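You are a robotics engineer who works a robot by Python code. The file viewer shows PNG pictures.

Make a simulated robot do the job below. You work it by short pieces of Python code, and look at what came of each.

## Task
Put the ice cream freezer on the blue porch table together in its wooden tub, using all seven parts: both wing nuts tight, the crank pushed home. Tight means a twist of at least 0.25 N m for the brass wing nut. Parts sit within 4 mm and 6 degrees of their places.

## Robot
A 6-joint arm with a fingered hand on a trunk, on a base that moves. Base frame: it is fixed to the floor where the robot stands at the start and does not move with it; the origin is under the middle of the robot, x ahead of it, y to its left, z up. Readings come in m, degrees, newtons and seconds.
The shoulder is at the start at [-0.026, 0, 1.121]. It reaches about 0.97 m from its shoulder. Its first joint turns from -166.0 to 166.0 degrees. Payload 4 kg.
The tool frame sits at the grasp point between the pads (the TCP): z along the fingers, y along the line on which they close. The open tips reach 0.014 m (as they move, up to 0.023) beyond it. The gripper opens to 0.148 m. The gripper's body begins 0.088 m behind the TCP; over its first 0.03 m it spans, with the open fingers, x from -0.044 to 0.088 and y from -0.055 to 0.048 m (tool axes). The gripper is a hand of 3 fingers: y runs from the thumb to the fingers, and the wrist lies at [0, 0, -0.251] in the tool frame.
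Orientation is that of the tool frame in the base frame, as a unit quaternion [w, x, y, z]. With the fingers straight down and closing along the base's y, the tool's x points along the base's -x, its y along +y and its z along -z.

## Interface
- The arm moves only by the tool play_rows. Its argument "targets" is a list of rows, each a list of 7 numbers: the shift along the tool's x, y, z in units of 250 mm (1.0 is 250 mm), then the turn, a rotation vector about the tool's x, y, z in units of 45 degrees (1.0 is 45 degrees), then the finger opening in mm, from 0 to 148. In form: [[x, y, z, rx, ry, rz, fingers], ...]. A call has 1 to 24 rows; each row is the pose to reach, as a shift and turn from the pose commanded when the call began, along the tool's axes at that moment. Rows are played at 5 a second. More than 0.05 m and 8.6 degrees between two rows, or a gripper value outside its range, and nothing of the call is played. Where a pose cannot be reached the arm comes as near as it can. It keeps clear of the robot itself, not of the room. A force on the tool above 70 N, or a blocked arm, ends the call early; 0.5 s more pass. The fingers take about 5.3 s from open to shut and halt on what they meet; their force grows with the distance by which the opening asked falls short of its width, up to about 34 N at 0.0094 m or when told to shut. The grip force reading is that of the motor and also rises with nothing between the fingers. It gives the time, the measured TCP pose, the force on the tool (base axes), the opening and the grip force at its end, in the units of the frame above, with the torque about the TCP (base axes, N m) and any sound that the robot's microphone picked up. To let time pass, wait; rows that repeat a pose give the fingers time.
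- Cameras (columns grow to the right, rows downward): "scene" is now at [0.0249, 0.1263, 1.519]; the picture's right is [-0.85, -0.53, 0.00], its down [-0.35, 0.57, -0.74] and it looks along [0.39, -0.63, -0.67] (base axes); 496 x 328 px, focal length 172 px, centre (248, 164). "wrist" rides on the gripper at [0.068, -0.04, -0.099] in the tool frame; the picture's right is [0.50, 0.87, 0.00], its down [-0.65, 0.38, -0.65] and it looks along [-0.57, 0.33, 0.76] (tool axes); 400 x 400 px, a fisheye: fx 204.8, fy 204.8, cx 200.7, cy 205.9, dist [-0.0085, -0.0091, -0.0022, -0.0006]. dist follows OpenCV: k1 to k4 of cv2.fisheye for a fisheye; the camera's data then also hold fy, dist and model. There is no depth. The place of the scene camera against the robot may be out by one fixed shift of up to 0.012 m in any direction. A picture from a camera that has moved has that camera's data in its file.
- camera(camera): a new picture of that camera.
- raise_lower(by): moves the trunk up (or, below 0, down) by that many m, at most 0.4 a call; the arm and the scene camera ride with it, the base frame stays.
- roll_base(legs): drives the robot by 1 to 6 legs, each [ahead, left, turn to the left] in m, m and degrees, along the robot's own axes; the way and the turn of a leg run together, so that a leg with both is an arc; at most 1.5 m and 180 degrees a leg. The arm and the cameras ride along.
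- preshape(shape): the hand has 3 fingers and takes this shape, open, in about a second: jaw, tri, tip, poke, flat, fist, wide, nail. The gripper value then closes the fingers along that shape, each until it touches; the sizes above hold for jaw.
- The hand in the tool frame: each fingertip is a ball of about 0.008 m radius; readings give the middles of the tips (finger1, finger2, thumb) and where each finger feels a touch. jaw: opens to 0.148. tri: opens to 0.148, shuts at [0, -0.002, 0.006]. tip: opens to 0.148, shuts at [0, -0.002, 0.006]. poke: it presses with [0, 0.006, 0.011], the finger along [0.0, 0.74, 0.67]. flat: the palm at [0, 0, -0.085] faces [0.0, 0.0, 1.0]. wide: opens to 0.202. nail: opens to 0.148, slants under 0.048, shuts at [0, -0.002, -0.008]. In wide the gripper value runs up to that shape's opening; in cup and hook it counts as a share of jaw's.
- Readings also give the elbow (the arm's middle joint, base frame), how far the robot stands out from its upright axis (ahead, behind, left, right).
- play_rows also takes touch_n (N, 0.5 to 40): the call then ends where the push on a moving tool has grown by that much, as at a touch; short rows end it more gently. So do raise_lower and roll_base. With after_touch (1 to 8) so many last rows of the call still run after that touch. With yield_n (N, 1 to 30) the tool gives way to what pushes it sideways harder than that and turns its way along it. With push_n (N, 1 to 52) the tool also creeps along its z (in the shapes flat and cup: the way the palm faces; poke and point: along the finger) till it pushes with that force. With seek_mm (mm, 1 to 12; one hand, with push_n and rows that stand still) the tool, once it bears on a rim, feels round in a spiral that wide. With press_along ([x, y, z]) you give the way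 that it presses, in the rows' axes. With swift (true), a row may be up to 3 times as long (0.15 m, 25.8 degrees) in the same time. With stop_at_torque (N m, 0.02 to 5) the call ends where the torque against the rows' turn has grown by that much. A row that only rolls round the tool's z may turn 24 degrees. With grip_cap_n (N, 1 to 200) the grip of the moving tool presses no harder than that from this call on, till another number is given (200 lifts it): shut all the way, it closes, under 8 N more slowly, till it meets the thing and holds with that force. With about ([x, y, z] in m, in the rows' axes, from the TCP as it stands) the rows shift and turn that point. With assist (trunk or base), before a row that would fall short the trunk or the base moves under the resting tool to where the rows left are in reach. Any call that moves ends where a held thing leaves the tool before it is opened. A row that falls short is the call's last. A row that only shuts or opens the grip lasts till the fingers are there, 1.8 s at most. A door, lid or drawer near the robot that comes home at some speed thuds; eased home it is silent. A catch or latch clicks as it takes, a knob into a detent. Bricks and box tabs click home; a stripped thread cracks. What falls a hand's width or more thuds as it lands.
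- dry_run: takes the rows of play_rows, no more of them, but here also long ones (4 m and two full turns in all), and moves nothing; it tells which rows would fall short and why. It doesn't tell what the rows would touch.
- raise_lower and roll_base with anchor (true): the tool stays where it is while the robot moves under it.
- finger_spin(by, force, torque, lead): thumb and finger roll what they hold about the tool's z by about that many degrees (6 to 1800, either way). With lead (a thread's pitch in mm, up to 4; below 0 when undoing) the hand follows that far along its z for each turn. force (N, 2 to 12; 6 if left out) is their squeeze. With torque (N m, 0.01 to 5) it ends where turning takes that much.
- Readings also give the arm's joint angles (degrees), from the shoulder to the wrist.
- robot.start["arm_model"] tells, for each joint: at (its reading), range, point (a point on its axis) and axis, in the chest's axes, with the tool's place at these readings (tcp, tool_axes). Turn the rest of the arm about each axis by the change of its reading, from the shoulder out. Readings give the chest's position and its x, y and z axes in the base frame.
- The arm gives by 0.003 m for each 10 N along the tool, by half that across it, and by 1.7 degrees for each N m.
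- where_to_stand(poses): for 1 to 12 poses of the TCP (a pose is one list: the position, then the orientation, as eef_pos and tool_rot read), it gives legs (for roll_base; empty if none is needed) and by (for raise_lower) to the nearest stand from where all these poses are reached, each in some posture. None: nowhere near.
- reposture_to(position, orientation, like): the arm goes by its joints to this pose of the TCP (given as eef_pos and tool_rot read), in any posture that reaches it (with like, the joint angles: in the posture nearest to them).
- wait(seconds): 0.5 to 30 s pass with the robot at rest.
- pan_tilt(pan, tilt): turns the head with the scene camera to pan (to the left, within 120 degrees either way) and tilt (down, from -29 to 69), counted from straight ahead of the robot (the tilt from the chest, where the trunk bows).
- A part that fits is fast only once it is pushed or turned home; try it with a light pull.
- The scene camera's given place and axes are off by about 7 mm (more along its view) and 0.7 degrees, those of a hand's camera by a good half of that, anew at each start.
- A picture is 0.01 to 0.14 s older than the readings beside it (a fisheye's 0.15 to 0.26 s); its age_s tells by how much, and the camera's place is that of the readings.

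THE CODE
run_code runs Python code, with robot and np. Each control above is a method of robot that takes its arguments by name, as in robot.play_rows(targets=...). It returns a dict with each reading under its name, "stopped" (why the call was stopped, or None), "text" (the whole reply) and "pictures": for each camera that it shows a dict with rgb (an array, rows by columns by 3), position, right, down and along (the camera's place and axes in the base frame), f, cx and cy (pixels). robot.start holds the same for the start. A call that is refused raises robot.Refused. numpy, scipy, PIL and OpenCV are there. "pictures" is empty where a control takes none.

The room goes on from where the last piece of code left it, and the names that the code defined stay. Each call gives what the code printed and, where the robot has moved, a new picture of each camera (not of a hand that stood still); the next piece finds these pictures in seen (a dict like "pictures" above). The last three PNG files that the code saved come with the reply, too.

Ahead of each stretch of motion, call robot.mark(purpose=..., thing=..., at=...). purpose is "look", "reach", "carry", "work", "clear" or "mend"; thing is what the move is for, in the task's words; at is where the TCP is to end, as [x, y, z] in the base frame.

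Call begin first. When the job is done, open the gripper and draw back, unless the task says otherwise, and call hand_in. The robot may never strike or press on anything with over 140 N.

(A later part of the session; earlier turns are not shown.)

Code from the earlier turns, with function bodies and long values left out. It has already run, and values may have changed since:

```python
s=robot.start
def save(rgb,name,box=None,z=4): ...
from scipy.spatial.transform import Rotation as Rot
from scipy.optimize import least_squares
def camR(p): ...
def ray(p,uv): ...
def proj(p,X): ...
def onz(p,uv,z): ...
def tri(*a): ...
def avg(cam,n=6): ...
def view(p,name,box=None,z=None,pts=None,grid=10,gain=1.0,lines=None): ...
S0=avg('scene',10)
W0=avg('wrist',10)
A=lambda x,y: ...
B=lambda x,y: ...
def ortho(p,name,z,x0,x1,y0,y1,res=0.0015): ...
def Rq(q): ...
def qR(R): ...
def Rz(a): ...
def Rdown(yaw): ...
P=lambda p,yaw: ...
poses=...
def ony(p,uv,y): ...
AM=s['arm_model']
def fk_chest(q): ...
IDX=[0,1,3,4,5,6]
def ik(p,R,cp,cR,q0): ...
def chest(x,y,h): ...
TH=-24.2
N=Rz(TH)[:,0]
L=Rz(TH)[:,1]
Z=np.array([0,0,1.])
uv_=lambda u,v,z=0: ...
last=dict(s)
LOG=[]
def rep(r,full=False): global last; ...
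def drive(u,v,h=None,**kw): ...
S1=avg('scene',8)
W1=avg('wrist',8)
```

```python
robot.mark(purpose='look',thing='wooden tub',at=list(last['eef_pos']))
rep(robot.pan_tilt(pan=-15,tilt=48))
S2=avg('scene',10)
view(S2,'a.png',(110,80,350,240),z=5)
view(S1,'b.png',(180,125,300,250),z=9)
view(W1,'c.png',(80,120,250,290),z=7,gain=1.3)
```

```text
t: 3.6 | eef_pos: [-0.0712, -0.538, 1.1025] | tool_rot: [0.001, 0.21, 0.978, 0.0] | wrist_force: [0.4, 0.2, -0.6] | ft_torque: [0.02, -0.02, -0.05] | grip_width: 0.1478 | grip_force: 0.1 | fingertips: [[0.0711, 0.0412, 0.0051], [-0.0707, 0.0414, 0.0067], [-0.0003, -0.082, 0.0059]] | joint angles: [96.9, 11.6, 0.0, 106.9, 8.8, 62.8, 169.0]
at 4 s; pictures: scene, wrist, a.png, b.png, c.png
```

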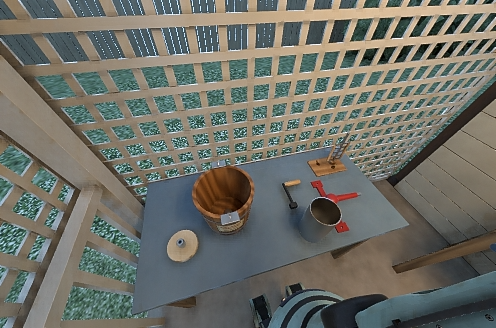

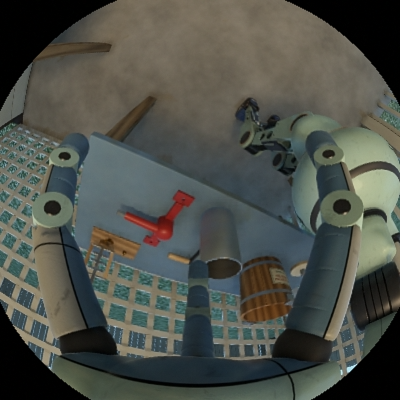

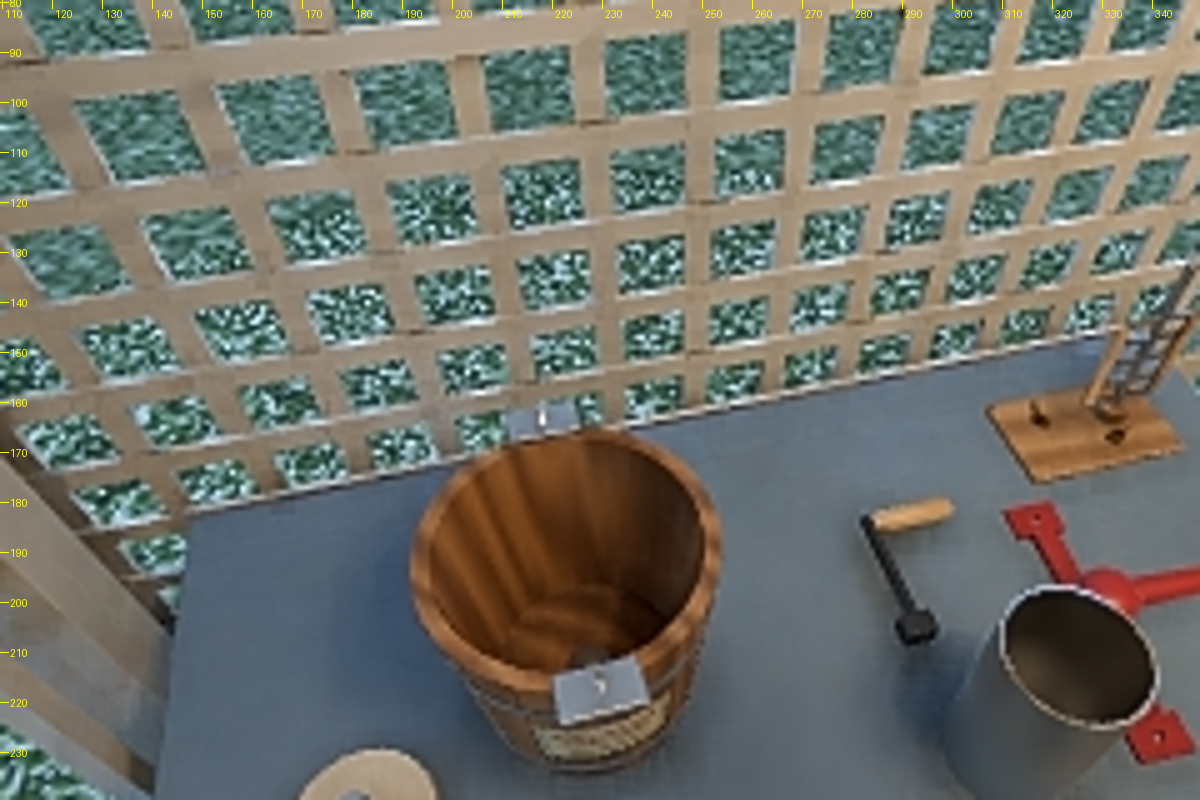

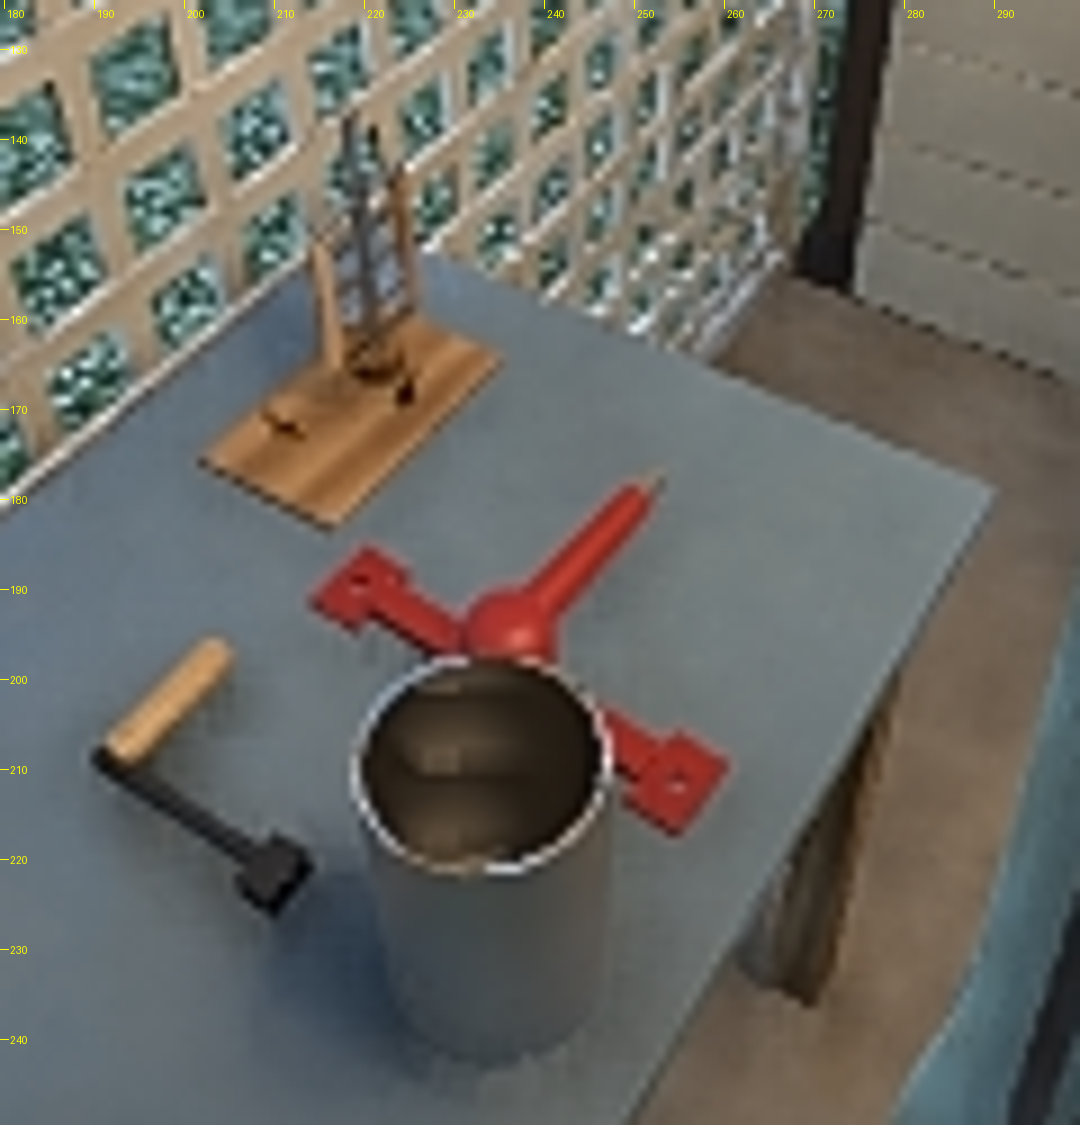

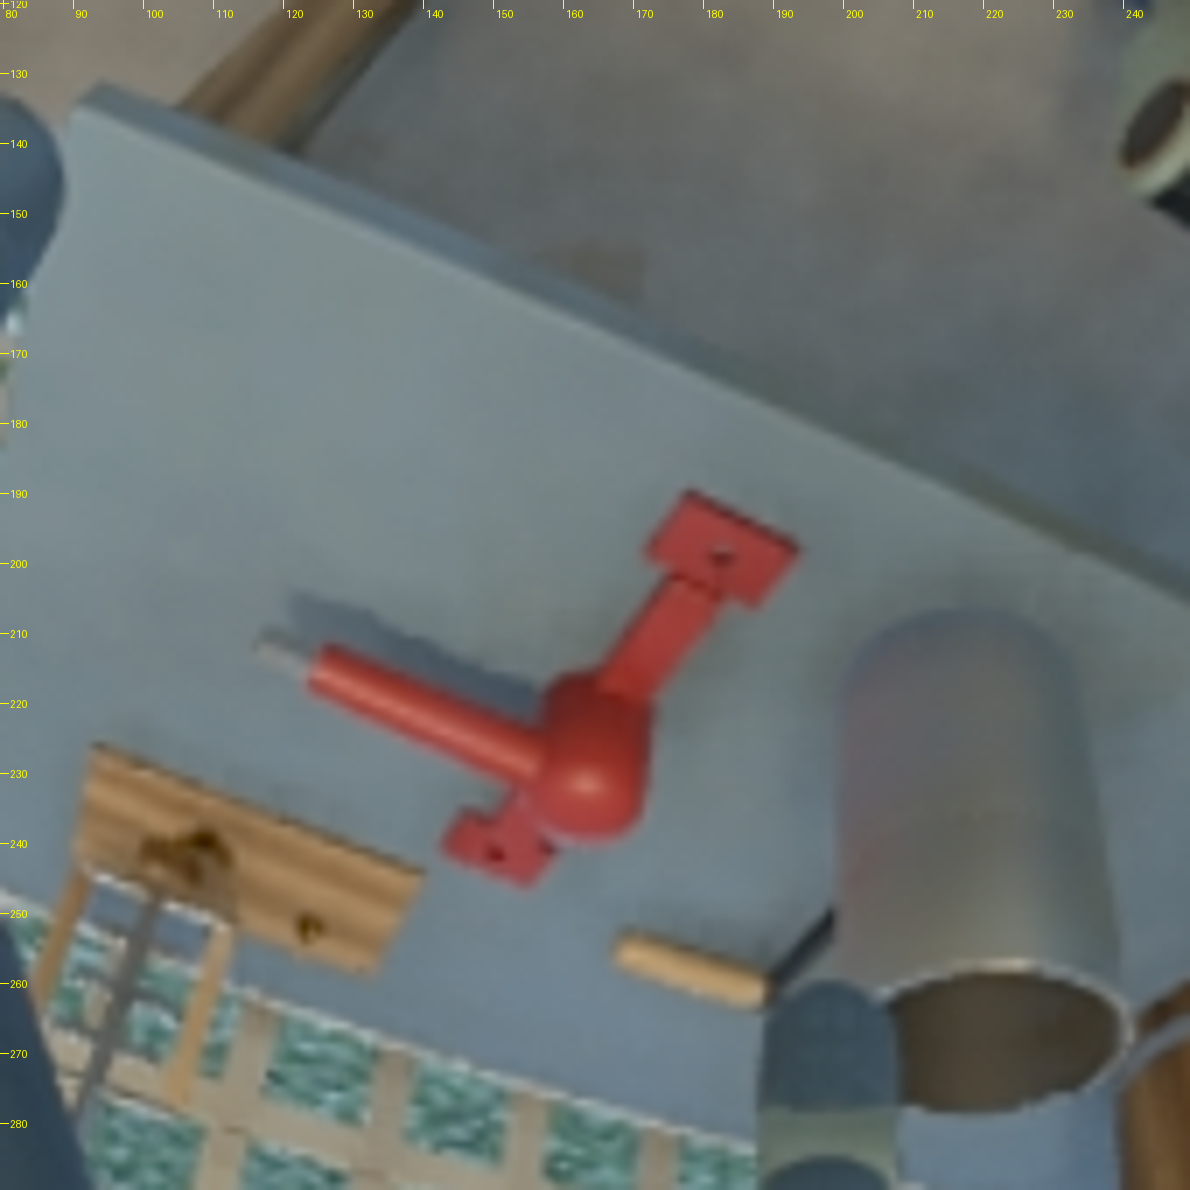

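```python
V={'S0':S0,'S1':S1,'S2':S2,'W0':W0,'W1':W1}
OBS=[]
def add(vn,box,z,d):
    for k,(x,y) in d.items(): OBS.append((vn,k,(x/z+box[0]-.5,y/z+box[1]-.5)))
add('S2',(110,80),5,dict(snt=(600,676),snb=(602,692),sft=(542,410),sfb=(543,424),b1=(553,677),b2=(636,656),b3=(650,698),b4=(559,724),bdBL=(987,410),bdFL=(1034,481),bdFR=(1186,448),fhf=(1036,518),fhn=(1159,737),cel=(867,522),chub=(917,626),tBL=(190,520),n1=(1040,416),n2=(1116,436),hend=(951,508)))
add('S1',(180,125),9,dict(bdBL=(200,460),bdFL=(332,526),bdFR=(502,356),fhf=(362,585),fhn=(677,785),tFR=(996,490),cel=(101,757),chub=(273,872),hend=(222,648),dtop=(350,115),n1=(283,427),n2=(404,392),pR=(729,766),pL=(677,836)))
add('S1',(0,0),3,dict(b1=(390,887),b2=(450,825),b3=(470,846),b4=(411,914),snb=(428,863),sfb=(289,719)))
add('W1',(80,120),7,dict(tFR=(74,106),fhn=(722,556),fhf=(496,852),pR=(688,490),pL=(801,548),bdFR=(93,745),bdFL=(425,877),bdBL=(375,976),hend=(618,948),n1=(309,930),n2=(205,847)))
add('S0',(220,110),11,dict(bdBL=(274,408),bdFL=(376,497),bdFR=(603,398),fhn=(612,807),pR=(670,808),pL=(594,853),cel=(88,611),chub=(198,748),hend=(232,562),dtop=(501,75),n1=(358,398),n2=(488,400)))
add('S0',(125,145),10,dict(b1=(491,405),b2=(632,346),b3=(655,398),b4=(513,462),snt=(566,372),snb=(576,402),sft=(410,78),sfb=(417,100),lidh=(190,807)))
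add('S0',(90,100),5,dict(tFL=(87,976),tBL=(55,468)))
add('W0',(0,60),4,dict(fhn=(443,425),pR=(438,380),pL=(488,433),tFR=(213,52),tFL=(1048,876),bdFR=(97,436),hend=(335,652),lidh=(863,908)))
add('S2',(0,0),1,dict(lidh=(181,241.3),tFL=(132.5,313.5),tFR=(409.5,224)))
CAL={'S':np.zeros(6),'W':np.zeros(6)}
def cor(p,c=None):
    if c is None: c=CAL['W' if p.get('model')=='fisheye' else 'S']
    R=camR(p); q=dict(p); q['position']=p['position']+R@c[:3]; R2=R@Rot.from_rotvec(c[3:]).as_matrix()
    q['right'],q['down'],q['along']=R2.T; return q
def BA(extra=None,verbose=True):
    global PT
    names=sorted({k for _,k,_ in OBS if sum(o[1]==k for o in OBS)>1})
    X0=np.array([tri(*[(cor(V[v]),uv) for v,kk,uv in OBS if kk==k])[0] for k in names])
    byv={v:[(names.index(k),uv) for vv,k,uv in OBS if vv==v and k in names] for v in V}
    byv={v:(np.array([i for i,_ in o]),np.array([uv for _,uv in o])) for v,o in byv.items() if o}
    def f(x):
        c={'S':x[:6],'W':x[6:12]};X=x[12:].reshape(-1,3);r=[]
        for v,(i,uv) in byv.items(): r.append((proj(cor(V[v],c[v[0]]),X[i])-uv).ravel()/.5)
        r.append(x[:6]/np.r_[[.008]*3,[.01]*3]);r.append(x[6:12]/np.r_[[.003]*3,[.006]*3])
        if extra: r.append(extra(c,dict(zip(names,X))))
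        return np.concatenate(r)
    r=least_squares(f,np.r_[CAL['S'],CAL['W'],X0.ravel()],loss='soft_l1',f_scale=1.5,x_scale=.01)
    CAL['S']=r.x[:6];CAL['W']=r.x[6:12];PT=dict(zip(names,r.x[12:].reshape(-1,3)))
    sd=np.sqrt(np.diag(np.linalg.inv(r.jac.T@r.jac)))
    print('rms',np.sqrt(np.mean(r.fun**2))*.5,CAL,'sd',sd[:12])
    if verbose:
        for j,k in enumerate(names): print(k,PT[k],'uv',np.array([PT[k]@N,PT[k]@L]),sd[12+3*j:15+3*j], [(v,round(float(np.linalg.norm(proj(cor(V[v]),PT[k])-uv)),1)) for v,kk,uv in OBS if kk==k])
BA()
def tool(r=None):
    r=r or last; return np.array(r['eef_pos']),Rq(r['tool_rot'])
def tips(r=None):
    r=r or last; p,R=tool(r); return p+np.array(r['fingertips'])@R.T
print(proj(W1,tips()),proj(cor(W1),tips()))
p,R=tool(); print(R.T@(W1['position']-p), R.T@camR(W1))
view(W1,'a.png',(30,110,130,240),pts=tips(),gain=1.3);view(W1,'b.png',(280,110,380,240),pts=tips(),gain=1.3);view(W1,'c.png',(150,240,250,370),pts=tips(),gain=1.3)
```

```text
rms 0.24976542847782582 {'S': array([ 0.0052,  0.0045,  0.0084, -0.0101,  0.0113, -0.0077]), 'W': array([ 0.0027,  0.0002, -0.0016, -0.0031,  0.0009,  0.0074])} sd [0.0027 0.0047 0.0033 0.0039 0.0025 0.0027 0.0026 0.0026 0.0027 0.0037 0.0036 0.0036]
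b1 [ 0.5301 -0.1216  0.9512] uv [0.5334 0.1064] [0.0042 0.0022 0.0075] [('S2', 0.3), ('S1', 0.4), ('S0', 0.4)]
b2 [ 0.5026 -0.1722  0.9564] uv [0.5291 0.0489] [0.0046 0.0029 0.0082] [('S2', 0.8), ('S1', 0.6), ('S0', 0.4)]
b3 [ 0.4763 -0.1601  0.9527] uv [0.5001 0.0492] [0.0039 0.0027 0.0076] [('S2', 0.6), ('S1', 0.4), ('S0', 0.1)]
b4 [ 0.5027 -0.1073  0.9471] uv [0.5025 0.1082] [0.0037 0.0021 0.0072] [('S2', 0.2), ('S1', 0.2), ('S0', 0.3)]
bdBL [ 0.5899 -0.7627  0.7262] uv [ 0.8507 -0.4538] [0.0039 0.0038 0.0056] [('S2', 0.2), ('S1', 0.2), ('W1', 0.0), ('S0', 0.0)]
bdFL [ 0.4853 -0.7174  0.7243] uv [ 0.7368 -0.4555] [0.0034 0.0034 0.0052] [('S2', 0.3), ('S1', 0.2), ('W1', 0.1), ('S0', 0.4)]
bdFR [ 0.4037 -0.8997  0.7229] uv [ 0.737  -0.6551] [0.0035 0.0042 0.0056] [('S2', 0.2), ('S1', 0.2), ('W1', 0.4), ('S0', 0.2), ('W0', 0.5)]
cel [ 0.5622 -0.5151  0.7427] uv [ 0.724  -0.2394] [0.0069 0.0094 0.0144] [('S2', 0.2), ('S1', 0.2), ('S0', 0.0)]
chub [ 0.448  -0.4645  0.7359] uv [ 0.599 -0.24 ] [0.0043 0.0073 0.0125] [('S2', 0.1), ('S1', 0.1), ('S0', 0.1)]
dtop [ 0.4787 -0.8419  0.9708] uv [ 0.7817 -0.5717] [0.0095 0.0234 0.0155] [('S1', 0.2), ('S0', 0.2)]
fhf [ 0.4534 -0.6726  0.7264] uv [ 0.6893 -0.4277] [0.003  0.0031 0.005 ] [('S2', 0.1), ('S1', 0.3), ('W1', 0.1)]
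fhn [ 0.2374 -0.5573  0.727 ] uv [ 0.445 -0.411] [0.002  0.0022 0.0042] [('S2', 0.4), ('S1', 0.6), ('W1', 0.1), ('S0', 0.2), ('W0', 0.5)]
hend [ 0.5207 -0.605   0.7362] uv [ 0.723  -0.3384] [0.0032 0.003  0.0049] [('S2', 0.4), ('S1', 0.3), ('W1', 0.5), ('S0', 0.2), ('W0', 0.4)]
lidh [0.6247 0.0344 0.7646] uv [0.5557 0.2874] [0.0038 0.0024 0.0055] [('S0', 0.4), ('W0', 0.5), ('S2', 0.5)]
n1 [ 0.5401 -0.7957  0.7326] uv [ 0.8188 -0.5043] [0.0038 0.004  0.0056] [('S2', 0.3), ('S1', 0.1), ('W1', 0.3), ('S0', 0.3)]
n2 [ 0.4646 -0.8419  0.7344] uv [ 0.7688 -0.5774] [0.0035 0.004  0.0055] [('S2', 0.3), ('S1', 0.0), ('W1', 0.2), ('S0', 0.2)]
pL [ 0.2331 -0.5247  0.7227] uv [ 0.4277 -0.3831] [0.0024 0.0021 0.0045] [('S1', 0.2), ('W1', 0.3), ('S0', 0.1), ('W0', 0.3)]
pR [ 0.2083 -0.5735  0.722 ] uv [ 0.4251 -0.4377] [0.0025 0.0022 0.0047] [('S1', 0.1), ('W1', 0.2), ('S0', 0.6), ('W0', 0.1)]
sfb [ 0.7349 -0.2444  0.9421] uv [0.7706 0.0783] [0.0093 0.0044 0.0104] [('S2', 0.3), ('S1', 0.2), ('S0', 0.1)]
sft [ 0.7385 -0.247   0.9533] uv [0.7748 0.0774] [0.0108 0.0059 0.0115] [('S2', 0.0), ('S0', 0.0)]
snb [ 0.5044 -0.1417  0.9513] uv [0.5181 0.0775] [0.0046 0.0026 0.0079] [('S2', 1.0), ('S1', 0.8), ('S0', 0.2)]
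snt [ 0.5034 -0.1418  0.9697] uv [0.5173 0.077 ] [0.0042 0.0032 0.0077] [('S2', 0.0), ('S0', 0.0)]
tBL [1.0193 0.0419 0.7381] uv [0.9125 0.4561] [0.015  0.0032 0.0143] [('S2', 0.2), ('S0', 0.1)]
tFL [0.533  0.2693 0.7129] uv [0.3757 0.4641] [0.003  0.0025 0.0053] [('S0', 0.4), ('W0', 0.1), ('S2', 0.3)]
tFR [ 0.0407 -0.824   0.7166] uv [ 0.3749 -0.7349] [0.0021 0.0035 0.0055] [('S1', 0.1), ('W1', 0.1), ('W0', 0.3), ('S2', 0.4)]
[[318.1171 141.9063]
 [201.0152 262.9124]
 [ 83.5018 141.7774]] [[312.6555 140.358 ]
 [198.3984 261.6038]
 [ 80.7105 142.9337]]
[ 0.0695 -0.04   -0.0997] [[ 0.5002 -0.6559 -0.5653]
 [ 0.8659  0.3785  0.327 ]
 [-0.0006 -0.6531  0.7573]]
at 4 s; pictures: a.png, b.png, c.png
```

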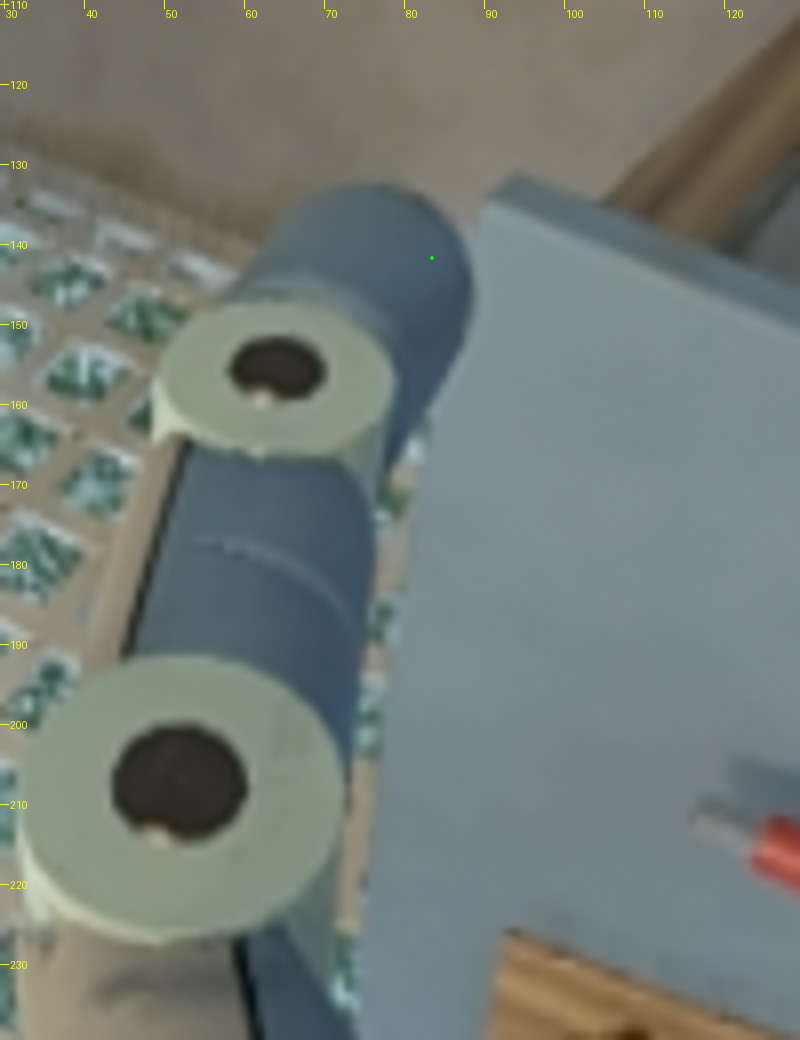

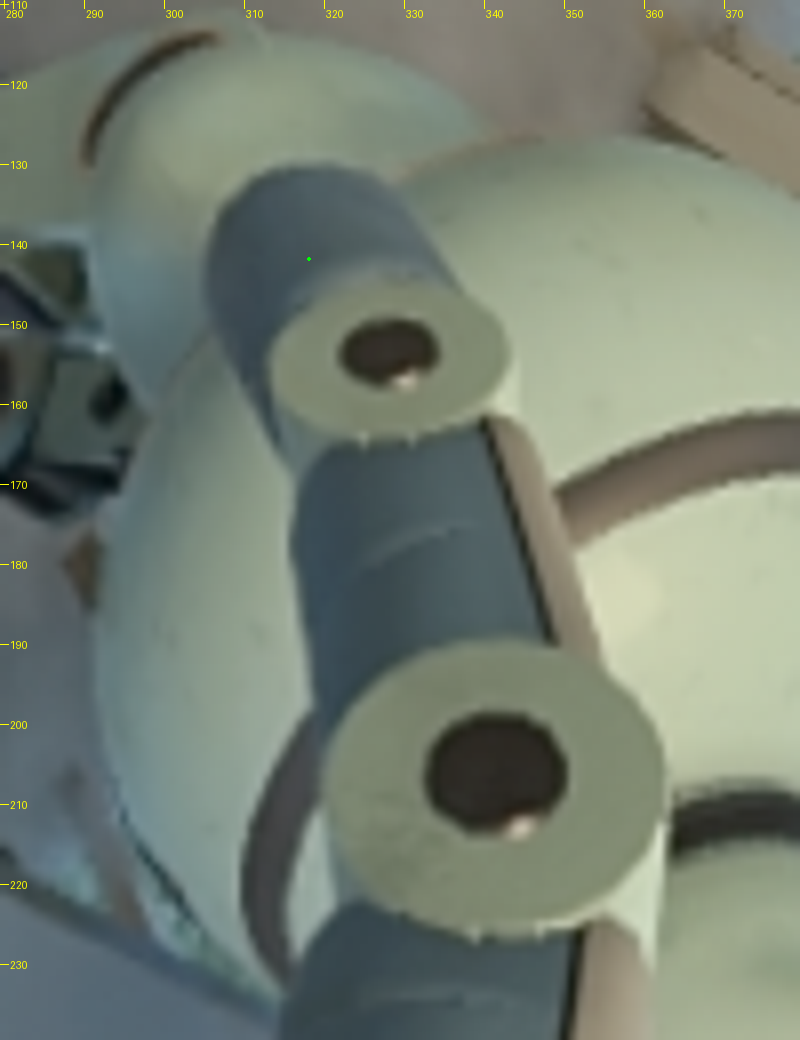

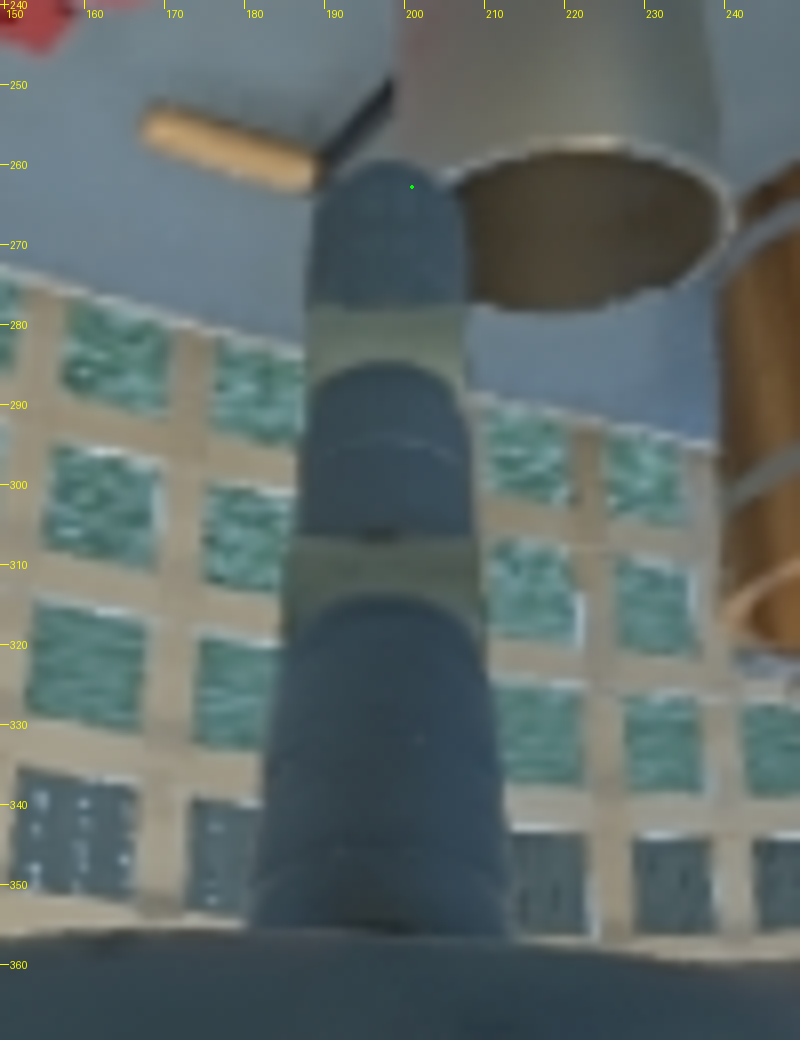

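```python
p_,R_=tool(); CAMT=dict(W1); CAMT['position']=R_.T@(W1['position']-p_); CAMT['right'],CAMT['down'],CAMT['along']=(R_.T@camR(W1)).T
nsym=np.array([.5,.8660,0])
def sym(c,PTS):
    q=cor(CAMT,c['W']); r=[]
    for uv,dist in [((197.6,269),.19),((197.4,314),.155),((197.0,350),.13)]:
        o,d=ray(q,uv); r.append((o+d*dist)@nsym/.0003)
    for a,b,dist in [((64.2,155.7),(328.1,153.6),.112),((51.9,207.3),(341.4,206.2),.09),((76.3,145),(317.7,143),.13)]:
        o,d=ray(q,a);A_=o+d*dist;o,d=ray(q,b);B_=o+d*dist;B_=B_-2*(B_@nsym)*nsym; r+=list((A_-B_)/.0008)
    return np.array(r)
def ex1(c,X):
    return np.r_[sym(c,X),(X['tFL'][2]-X['tFR'][2])/.001,(X['tFL'][2]-X['tBL'][2])/.002,(X['sfb'][2]-X['snb'][2])/.0005,(X['sft'][2]-X['snt'][2])/.0005,(X['fhn'][2]-X['fhf'][2])/.0005]
BA(ex1,False)
for k in ['tFL','tFR','snb','sfb','snt','fhn','fhf']: print(k,PT[k],PT[k]@N,PT[k]@L)
def px(box,z,pts): return [(x/z+box[0]-.5,y/z+box[1]-.5) for x,y in pts]
def circ(c,r,n=180,R=np.eye(3)):
    a=np.linspace(0,2*np.pi,n); return np.array(c)+r*np.stack([np.cos(a),np.sin(a),0*a],1)@R.T
def fitcirc(obs,x0,fixz=None,fixr=None):
    def f(x):
        z=x[2] if fixz is None else fixz; rr=x[3] if fixr is None else fixr; r=[]
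        for p,uvs in obs:
            for uv in uvs:
                X=onz(p,uv,z); d=X[:2]-x[:2]; e=np.r_[d/np.linalg.norm(d),0]; Y=np.r_[x[:2],z]+rr*e
                t=proj(p,Y+1e-4*np.cross(Z,e))-proj(p,Y); t/=np.linalg.norm(t); dd=np.array(uv)-proj(p,Y); r.append(t[0]*dd[1]-t[1]*dd[0])
        return np.array(r)
    r=least_squares(f,x0,x_scale=.01,loss='soft_l1'); x=r.x.copy()
    if fixz is not None:x[2]=fixz
    if fixr is not None:x[3]=fixr
    return x,round(float(np.sqrt(np.mean(r.fun**2))),2)
canobs=[('S1',px((180,125),9,[(355,775),(482,657),(610,755),(490,869),(385,695),(570,680),(400,845),(575,835)])),
('S2',px((110,80),5,[(1001,630),(1060,587),(1156,680),(1100,724),(1025,690),(1125,615)])),
('W1',px((80,120),7,[(1010,964),(1132,1030),(900,985),(985,1112),(1090,980),(1090,1085)])),
('W0',px((0,60),4,[(408,728),(470,696),(578,770),(520,805),(540,715),(440,780)])),
('S0',px((220,110),11,[(270,630),(514,632),(395,712),(390,552)]))]
can,e=fitcirc([(cor(V[v]),u) for v,u in canobs],[.33,-.44,.9,.06]);print(can,e)
def mkrows(ways,n=None,grip=None,vmax=.04,amax=7.5,ease=True,base=None):
    """ways: list of (pos,R) in the base frame (R may be a yaw change list); smooth rows through them"""
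    p0,R0=base or tool()
    ps=[p0]+[np.array(w[0],float) for w in ways]; Rs=[R0]+[w[1] for w in ways]
    cost=[max(np.linalg.norm(ps[i+1]-ps[i])/vmax,np.degrees(Rot.from_matrix(Rs[i].T@Rs[i+1]).magnitude())/amax,1e-6) for i in range(len(ways))]
    cum=np.r_[0,np.cumsum(cost)]
    if n is None: n=int(np.ceil(cum[-1]))+(2 if ease and cum[-1]>1 else 0)
    w=np.ones(n)
    if ease and n>=4: w[0]=w[-1]=.35; w[1]=w[-2]=.75
    t=np.cumsum(w)/w.sum()*cum[-1]; rows=[]
    for tt in t:
        i=min(np.searchsorted(cum,tt-1e-9)-1,len(ways)-1);a=(tt-cum[i])/cost[i]
        p=ps[i]+a*(ps[i+1]-ps[i]);R=Rs[i]@Rot.from_rotvec(a*Rot.from_matrix(Rs[i].T@Rs[i+1]).as_rotvec()).as_matrix()
        rows.append([float(v) for v in np.r_[R0.T@(p-p0)/.25,np.degrees(Rot.from_matrix(R0.T@R).as_rotvec())/45,GR if grip is None else grip]])
    return rows
GR=148
def go(ways,grip=None,n=None,vmax=.04,amax=7.5,ease=True,base=None,**kw):
    global GR
    if grip is not None: GR=grip
    rows=mkrows(ways,n,GR,vmax,amax,ease,base); assert len(rows)<=24,len(rows)
    return rep(robot.play_rows(targets=rows,**kw))
RD=lambda psi:Rdown(psi+TH)
UV=lambda p:np.array([p@N,p@L,p[2]])
def yawr(R=None):
    R=tool()[1] if R is None else R; return (np.degrees(np.arctan2(R[1,1],R[0,1]))-TH+180)%360-180
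print(UV(can[:3]),UV(tool()[0]),yawr())
print(robot.dry_run(targets=mkrows([(uv_(.42,-.42,1.08),RD(-130))]))['text'])
```

```text
rms 0.3061635379574573 {'S': array([ 0.0042,  0.009 ,  0.01  , -0.0091,  0.0096, -0.0108]), 'W': array([ 0.0012,  0.0004, -0.0012, -0.0033,  0.0086,  0.0036])} sd [0.0026 0.0047 0.0032 0.0038 0.0024 0.0025 0.0003 0.0026 0.0026 0.0035 0.0023 0.0021]
tFL [0.5281 0.27   0.7152] 0.37101971143943757 0.4627315667949227
tFR [ 0.0435 -0.8222  0.7152] 0.37675053848821355 -0.7320934261441483
snb [ 0.5063 -0.14    0.944 ] 0.5191568405546371 0.07982421681038566
sfb [ 0.7296 -0.2389  0.944 ] 0.7633886497405257 0.08115426835115455
snt [ 0.5052 -0.1402  0.962 ] 0.5182554702571757 0.0791769810568669
fhn [ 0.2385 -0.5541  0.7262] 0.44471913420253173 -0.40763899712008683
fhf [ 0.4542 -0.6677  0.7262] 0.68796669518272 -0.42285909789747517
[ 0.3207 -0.4378  0.9113  0.0558] 0.39
[ 0.472  -0.2679  0.9113] [ 0.1556 -0.5199  1.1025] 89.96250283787799
every row is in reach
fingertips at the last pose, as now bent (base frame): [[0.204, -0.637, 1.074], [0.143, -0.509, 1.074], [0.284, -0.519, 1.074]]
at 4 s; pictures: scene, wrist
```

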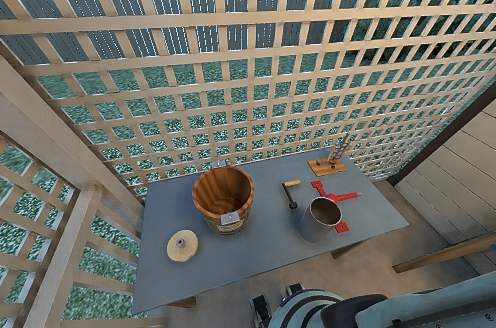

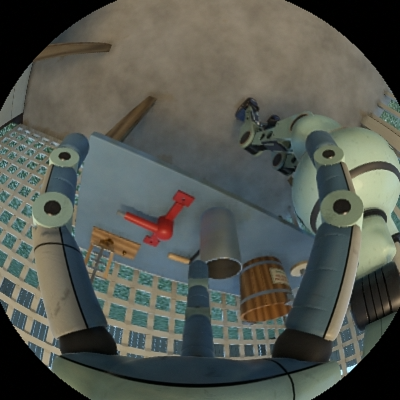

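```python
robot.mark(purpose='reach',thing='can',at=[.3207,-.4378,.885])
go([(uv_(.44,-.40,1.03),RD(180))])
def shot(name,n=6):
    V[name]=avg('wrist' if name[0]=='W' else 'scene',n); V[name]['state']={k:v for k,v in last.items() if k!='pictures'}; return V[name]
shot('W2')
go([(np.r_[can[:2],.97],RD(-30))])
shot('W3')
view(V['W2'],'a.png',z=3,grid=50,gain=1.3);view(cor(V['W3']),'b.png',z=3,grid=50,gain=1.3,pts=circ(can[:3],can[3],36))
```

```text
t: 7.0 | eef_pos: [0.2362, -0.5456, 1.0299] | tool_rot: [-0.001, -0.542, 0.841, 0.003] | wrist_force: [-0.4, 0.2, 0.6] | ft_torque: [0.0, -0.01, -0.02] | grip_width: 0.1478 | grip_force: 0.0 | fingertips: [[0.0711, 0.0412, 0.0051], [-0.0707, 0.0414, 0.0067], [-0.0003, -0.082, 0.0059]] | joint angles: [52.3, 8.3, 0.0, 117.3, 7.8, 50.1, 123.0] | joints allow a turn about the tool's z of: [50.0, -290.0]
t: 12.0 | eef_pos: [0.3229, -0.437, 0.9679] | tool_rot: [0.002, 0.951, 0.308, -0.001] | wrist_force: [-0.5, 1.2, 1.1] | ft_torque: [-0.04, 0.02, 0.0] | grip_width: 0.1478 | grip_force: 0.0 | fingertips: [[0.0711, 0.0412, 0.0051], [-0.0707, 0.0414, 0.0067], [-0.0003, -0.082, 0.0059]] | joint angles: [32.2, 5.1, 0.0, 132.7, 7.0, 35.5, -7.9] | joints allow a turn about the tool's z of: [180.0, -160.0]
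at 12 s; pictures: scene, wrist, a.png, b.png
```

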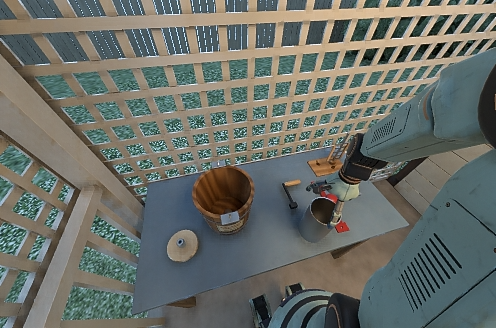

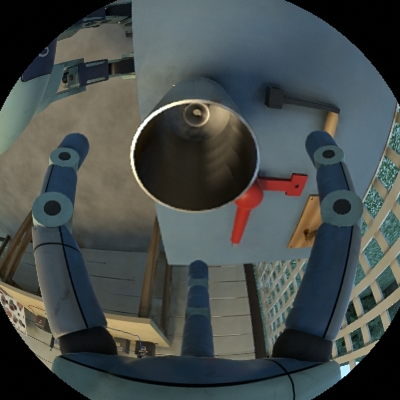

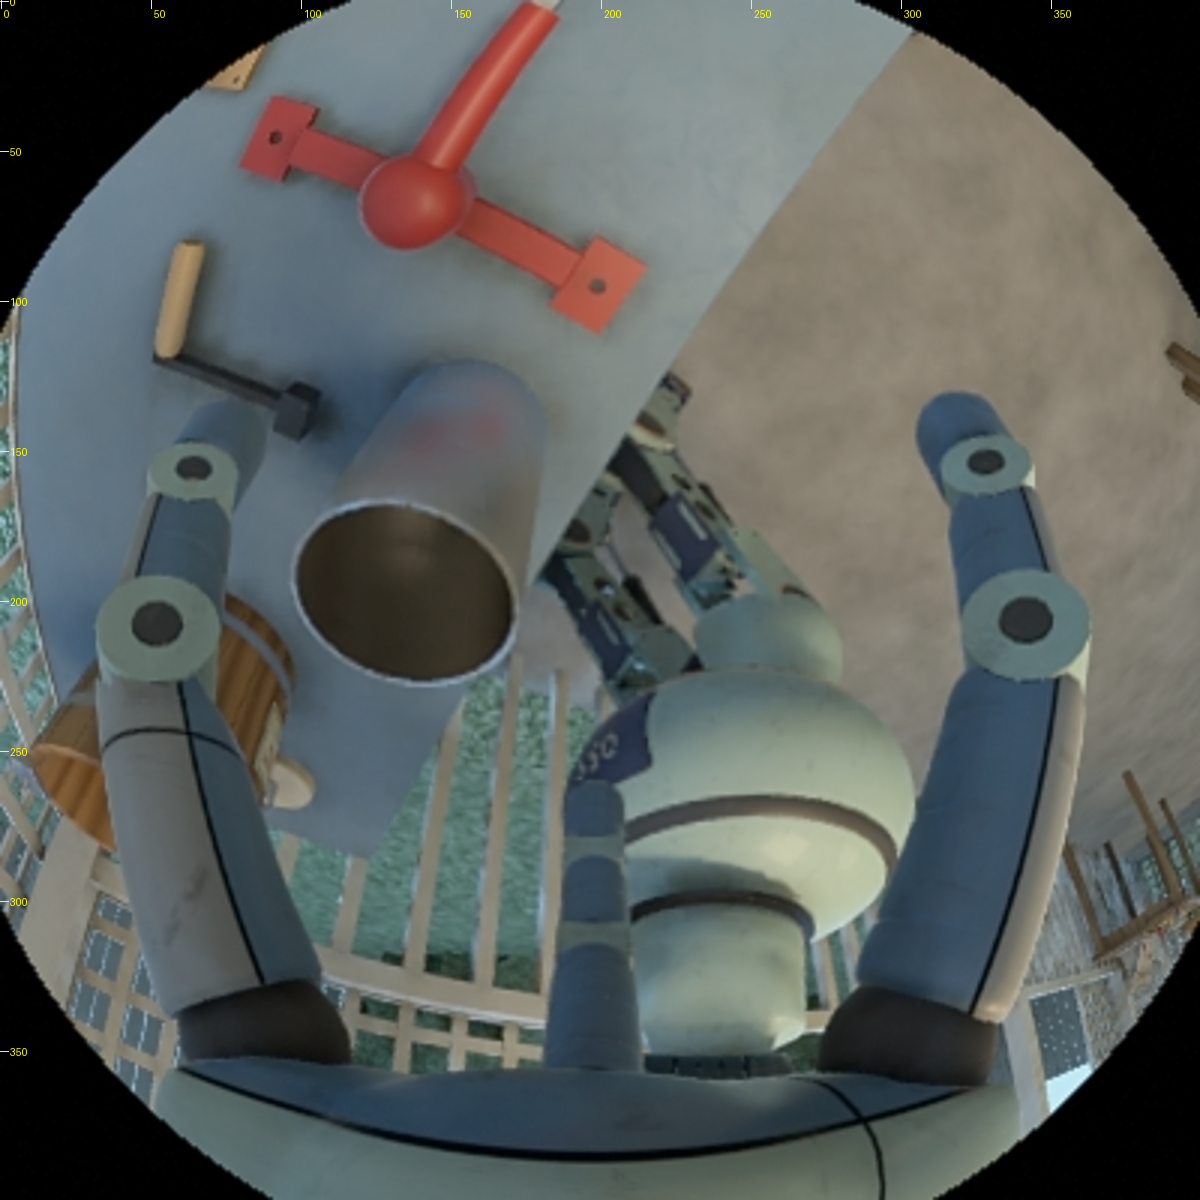

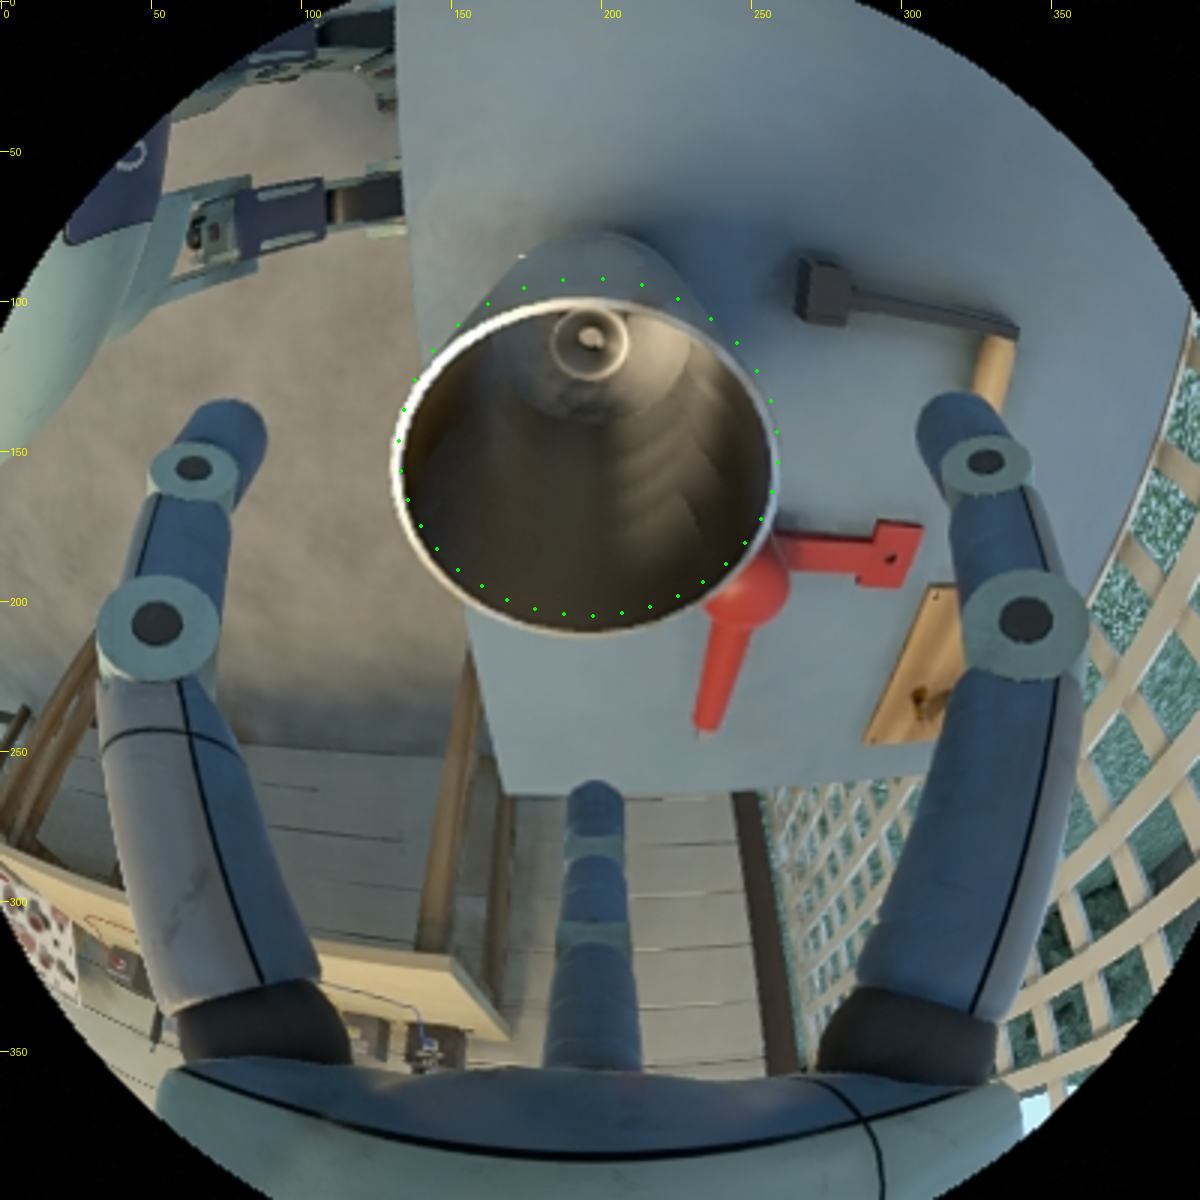

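```python
view(V['W2'],'a.png',(40,0,230,160),z=6,gain=1.3);view(V['W3'],'b.png',(220,70,350,260),z=6,gain=1.3);view(V['W3'],'c.png',(120,70,270,280),z=5,gain=1.3)
```

```text
at 12 s; pictures: a.png, b.png, c.png
```

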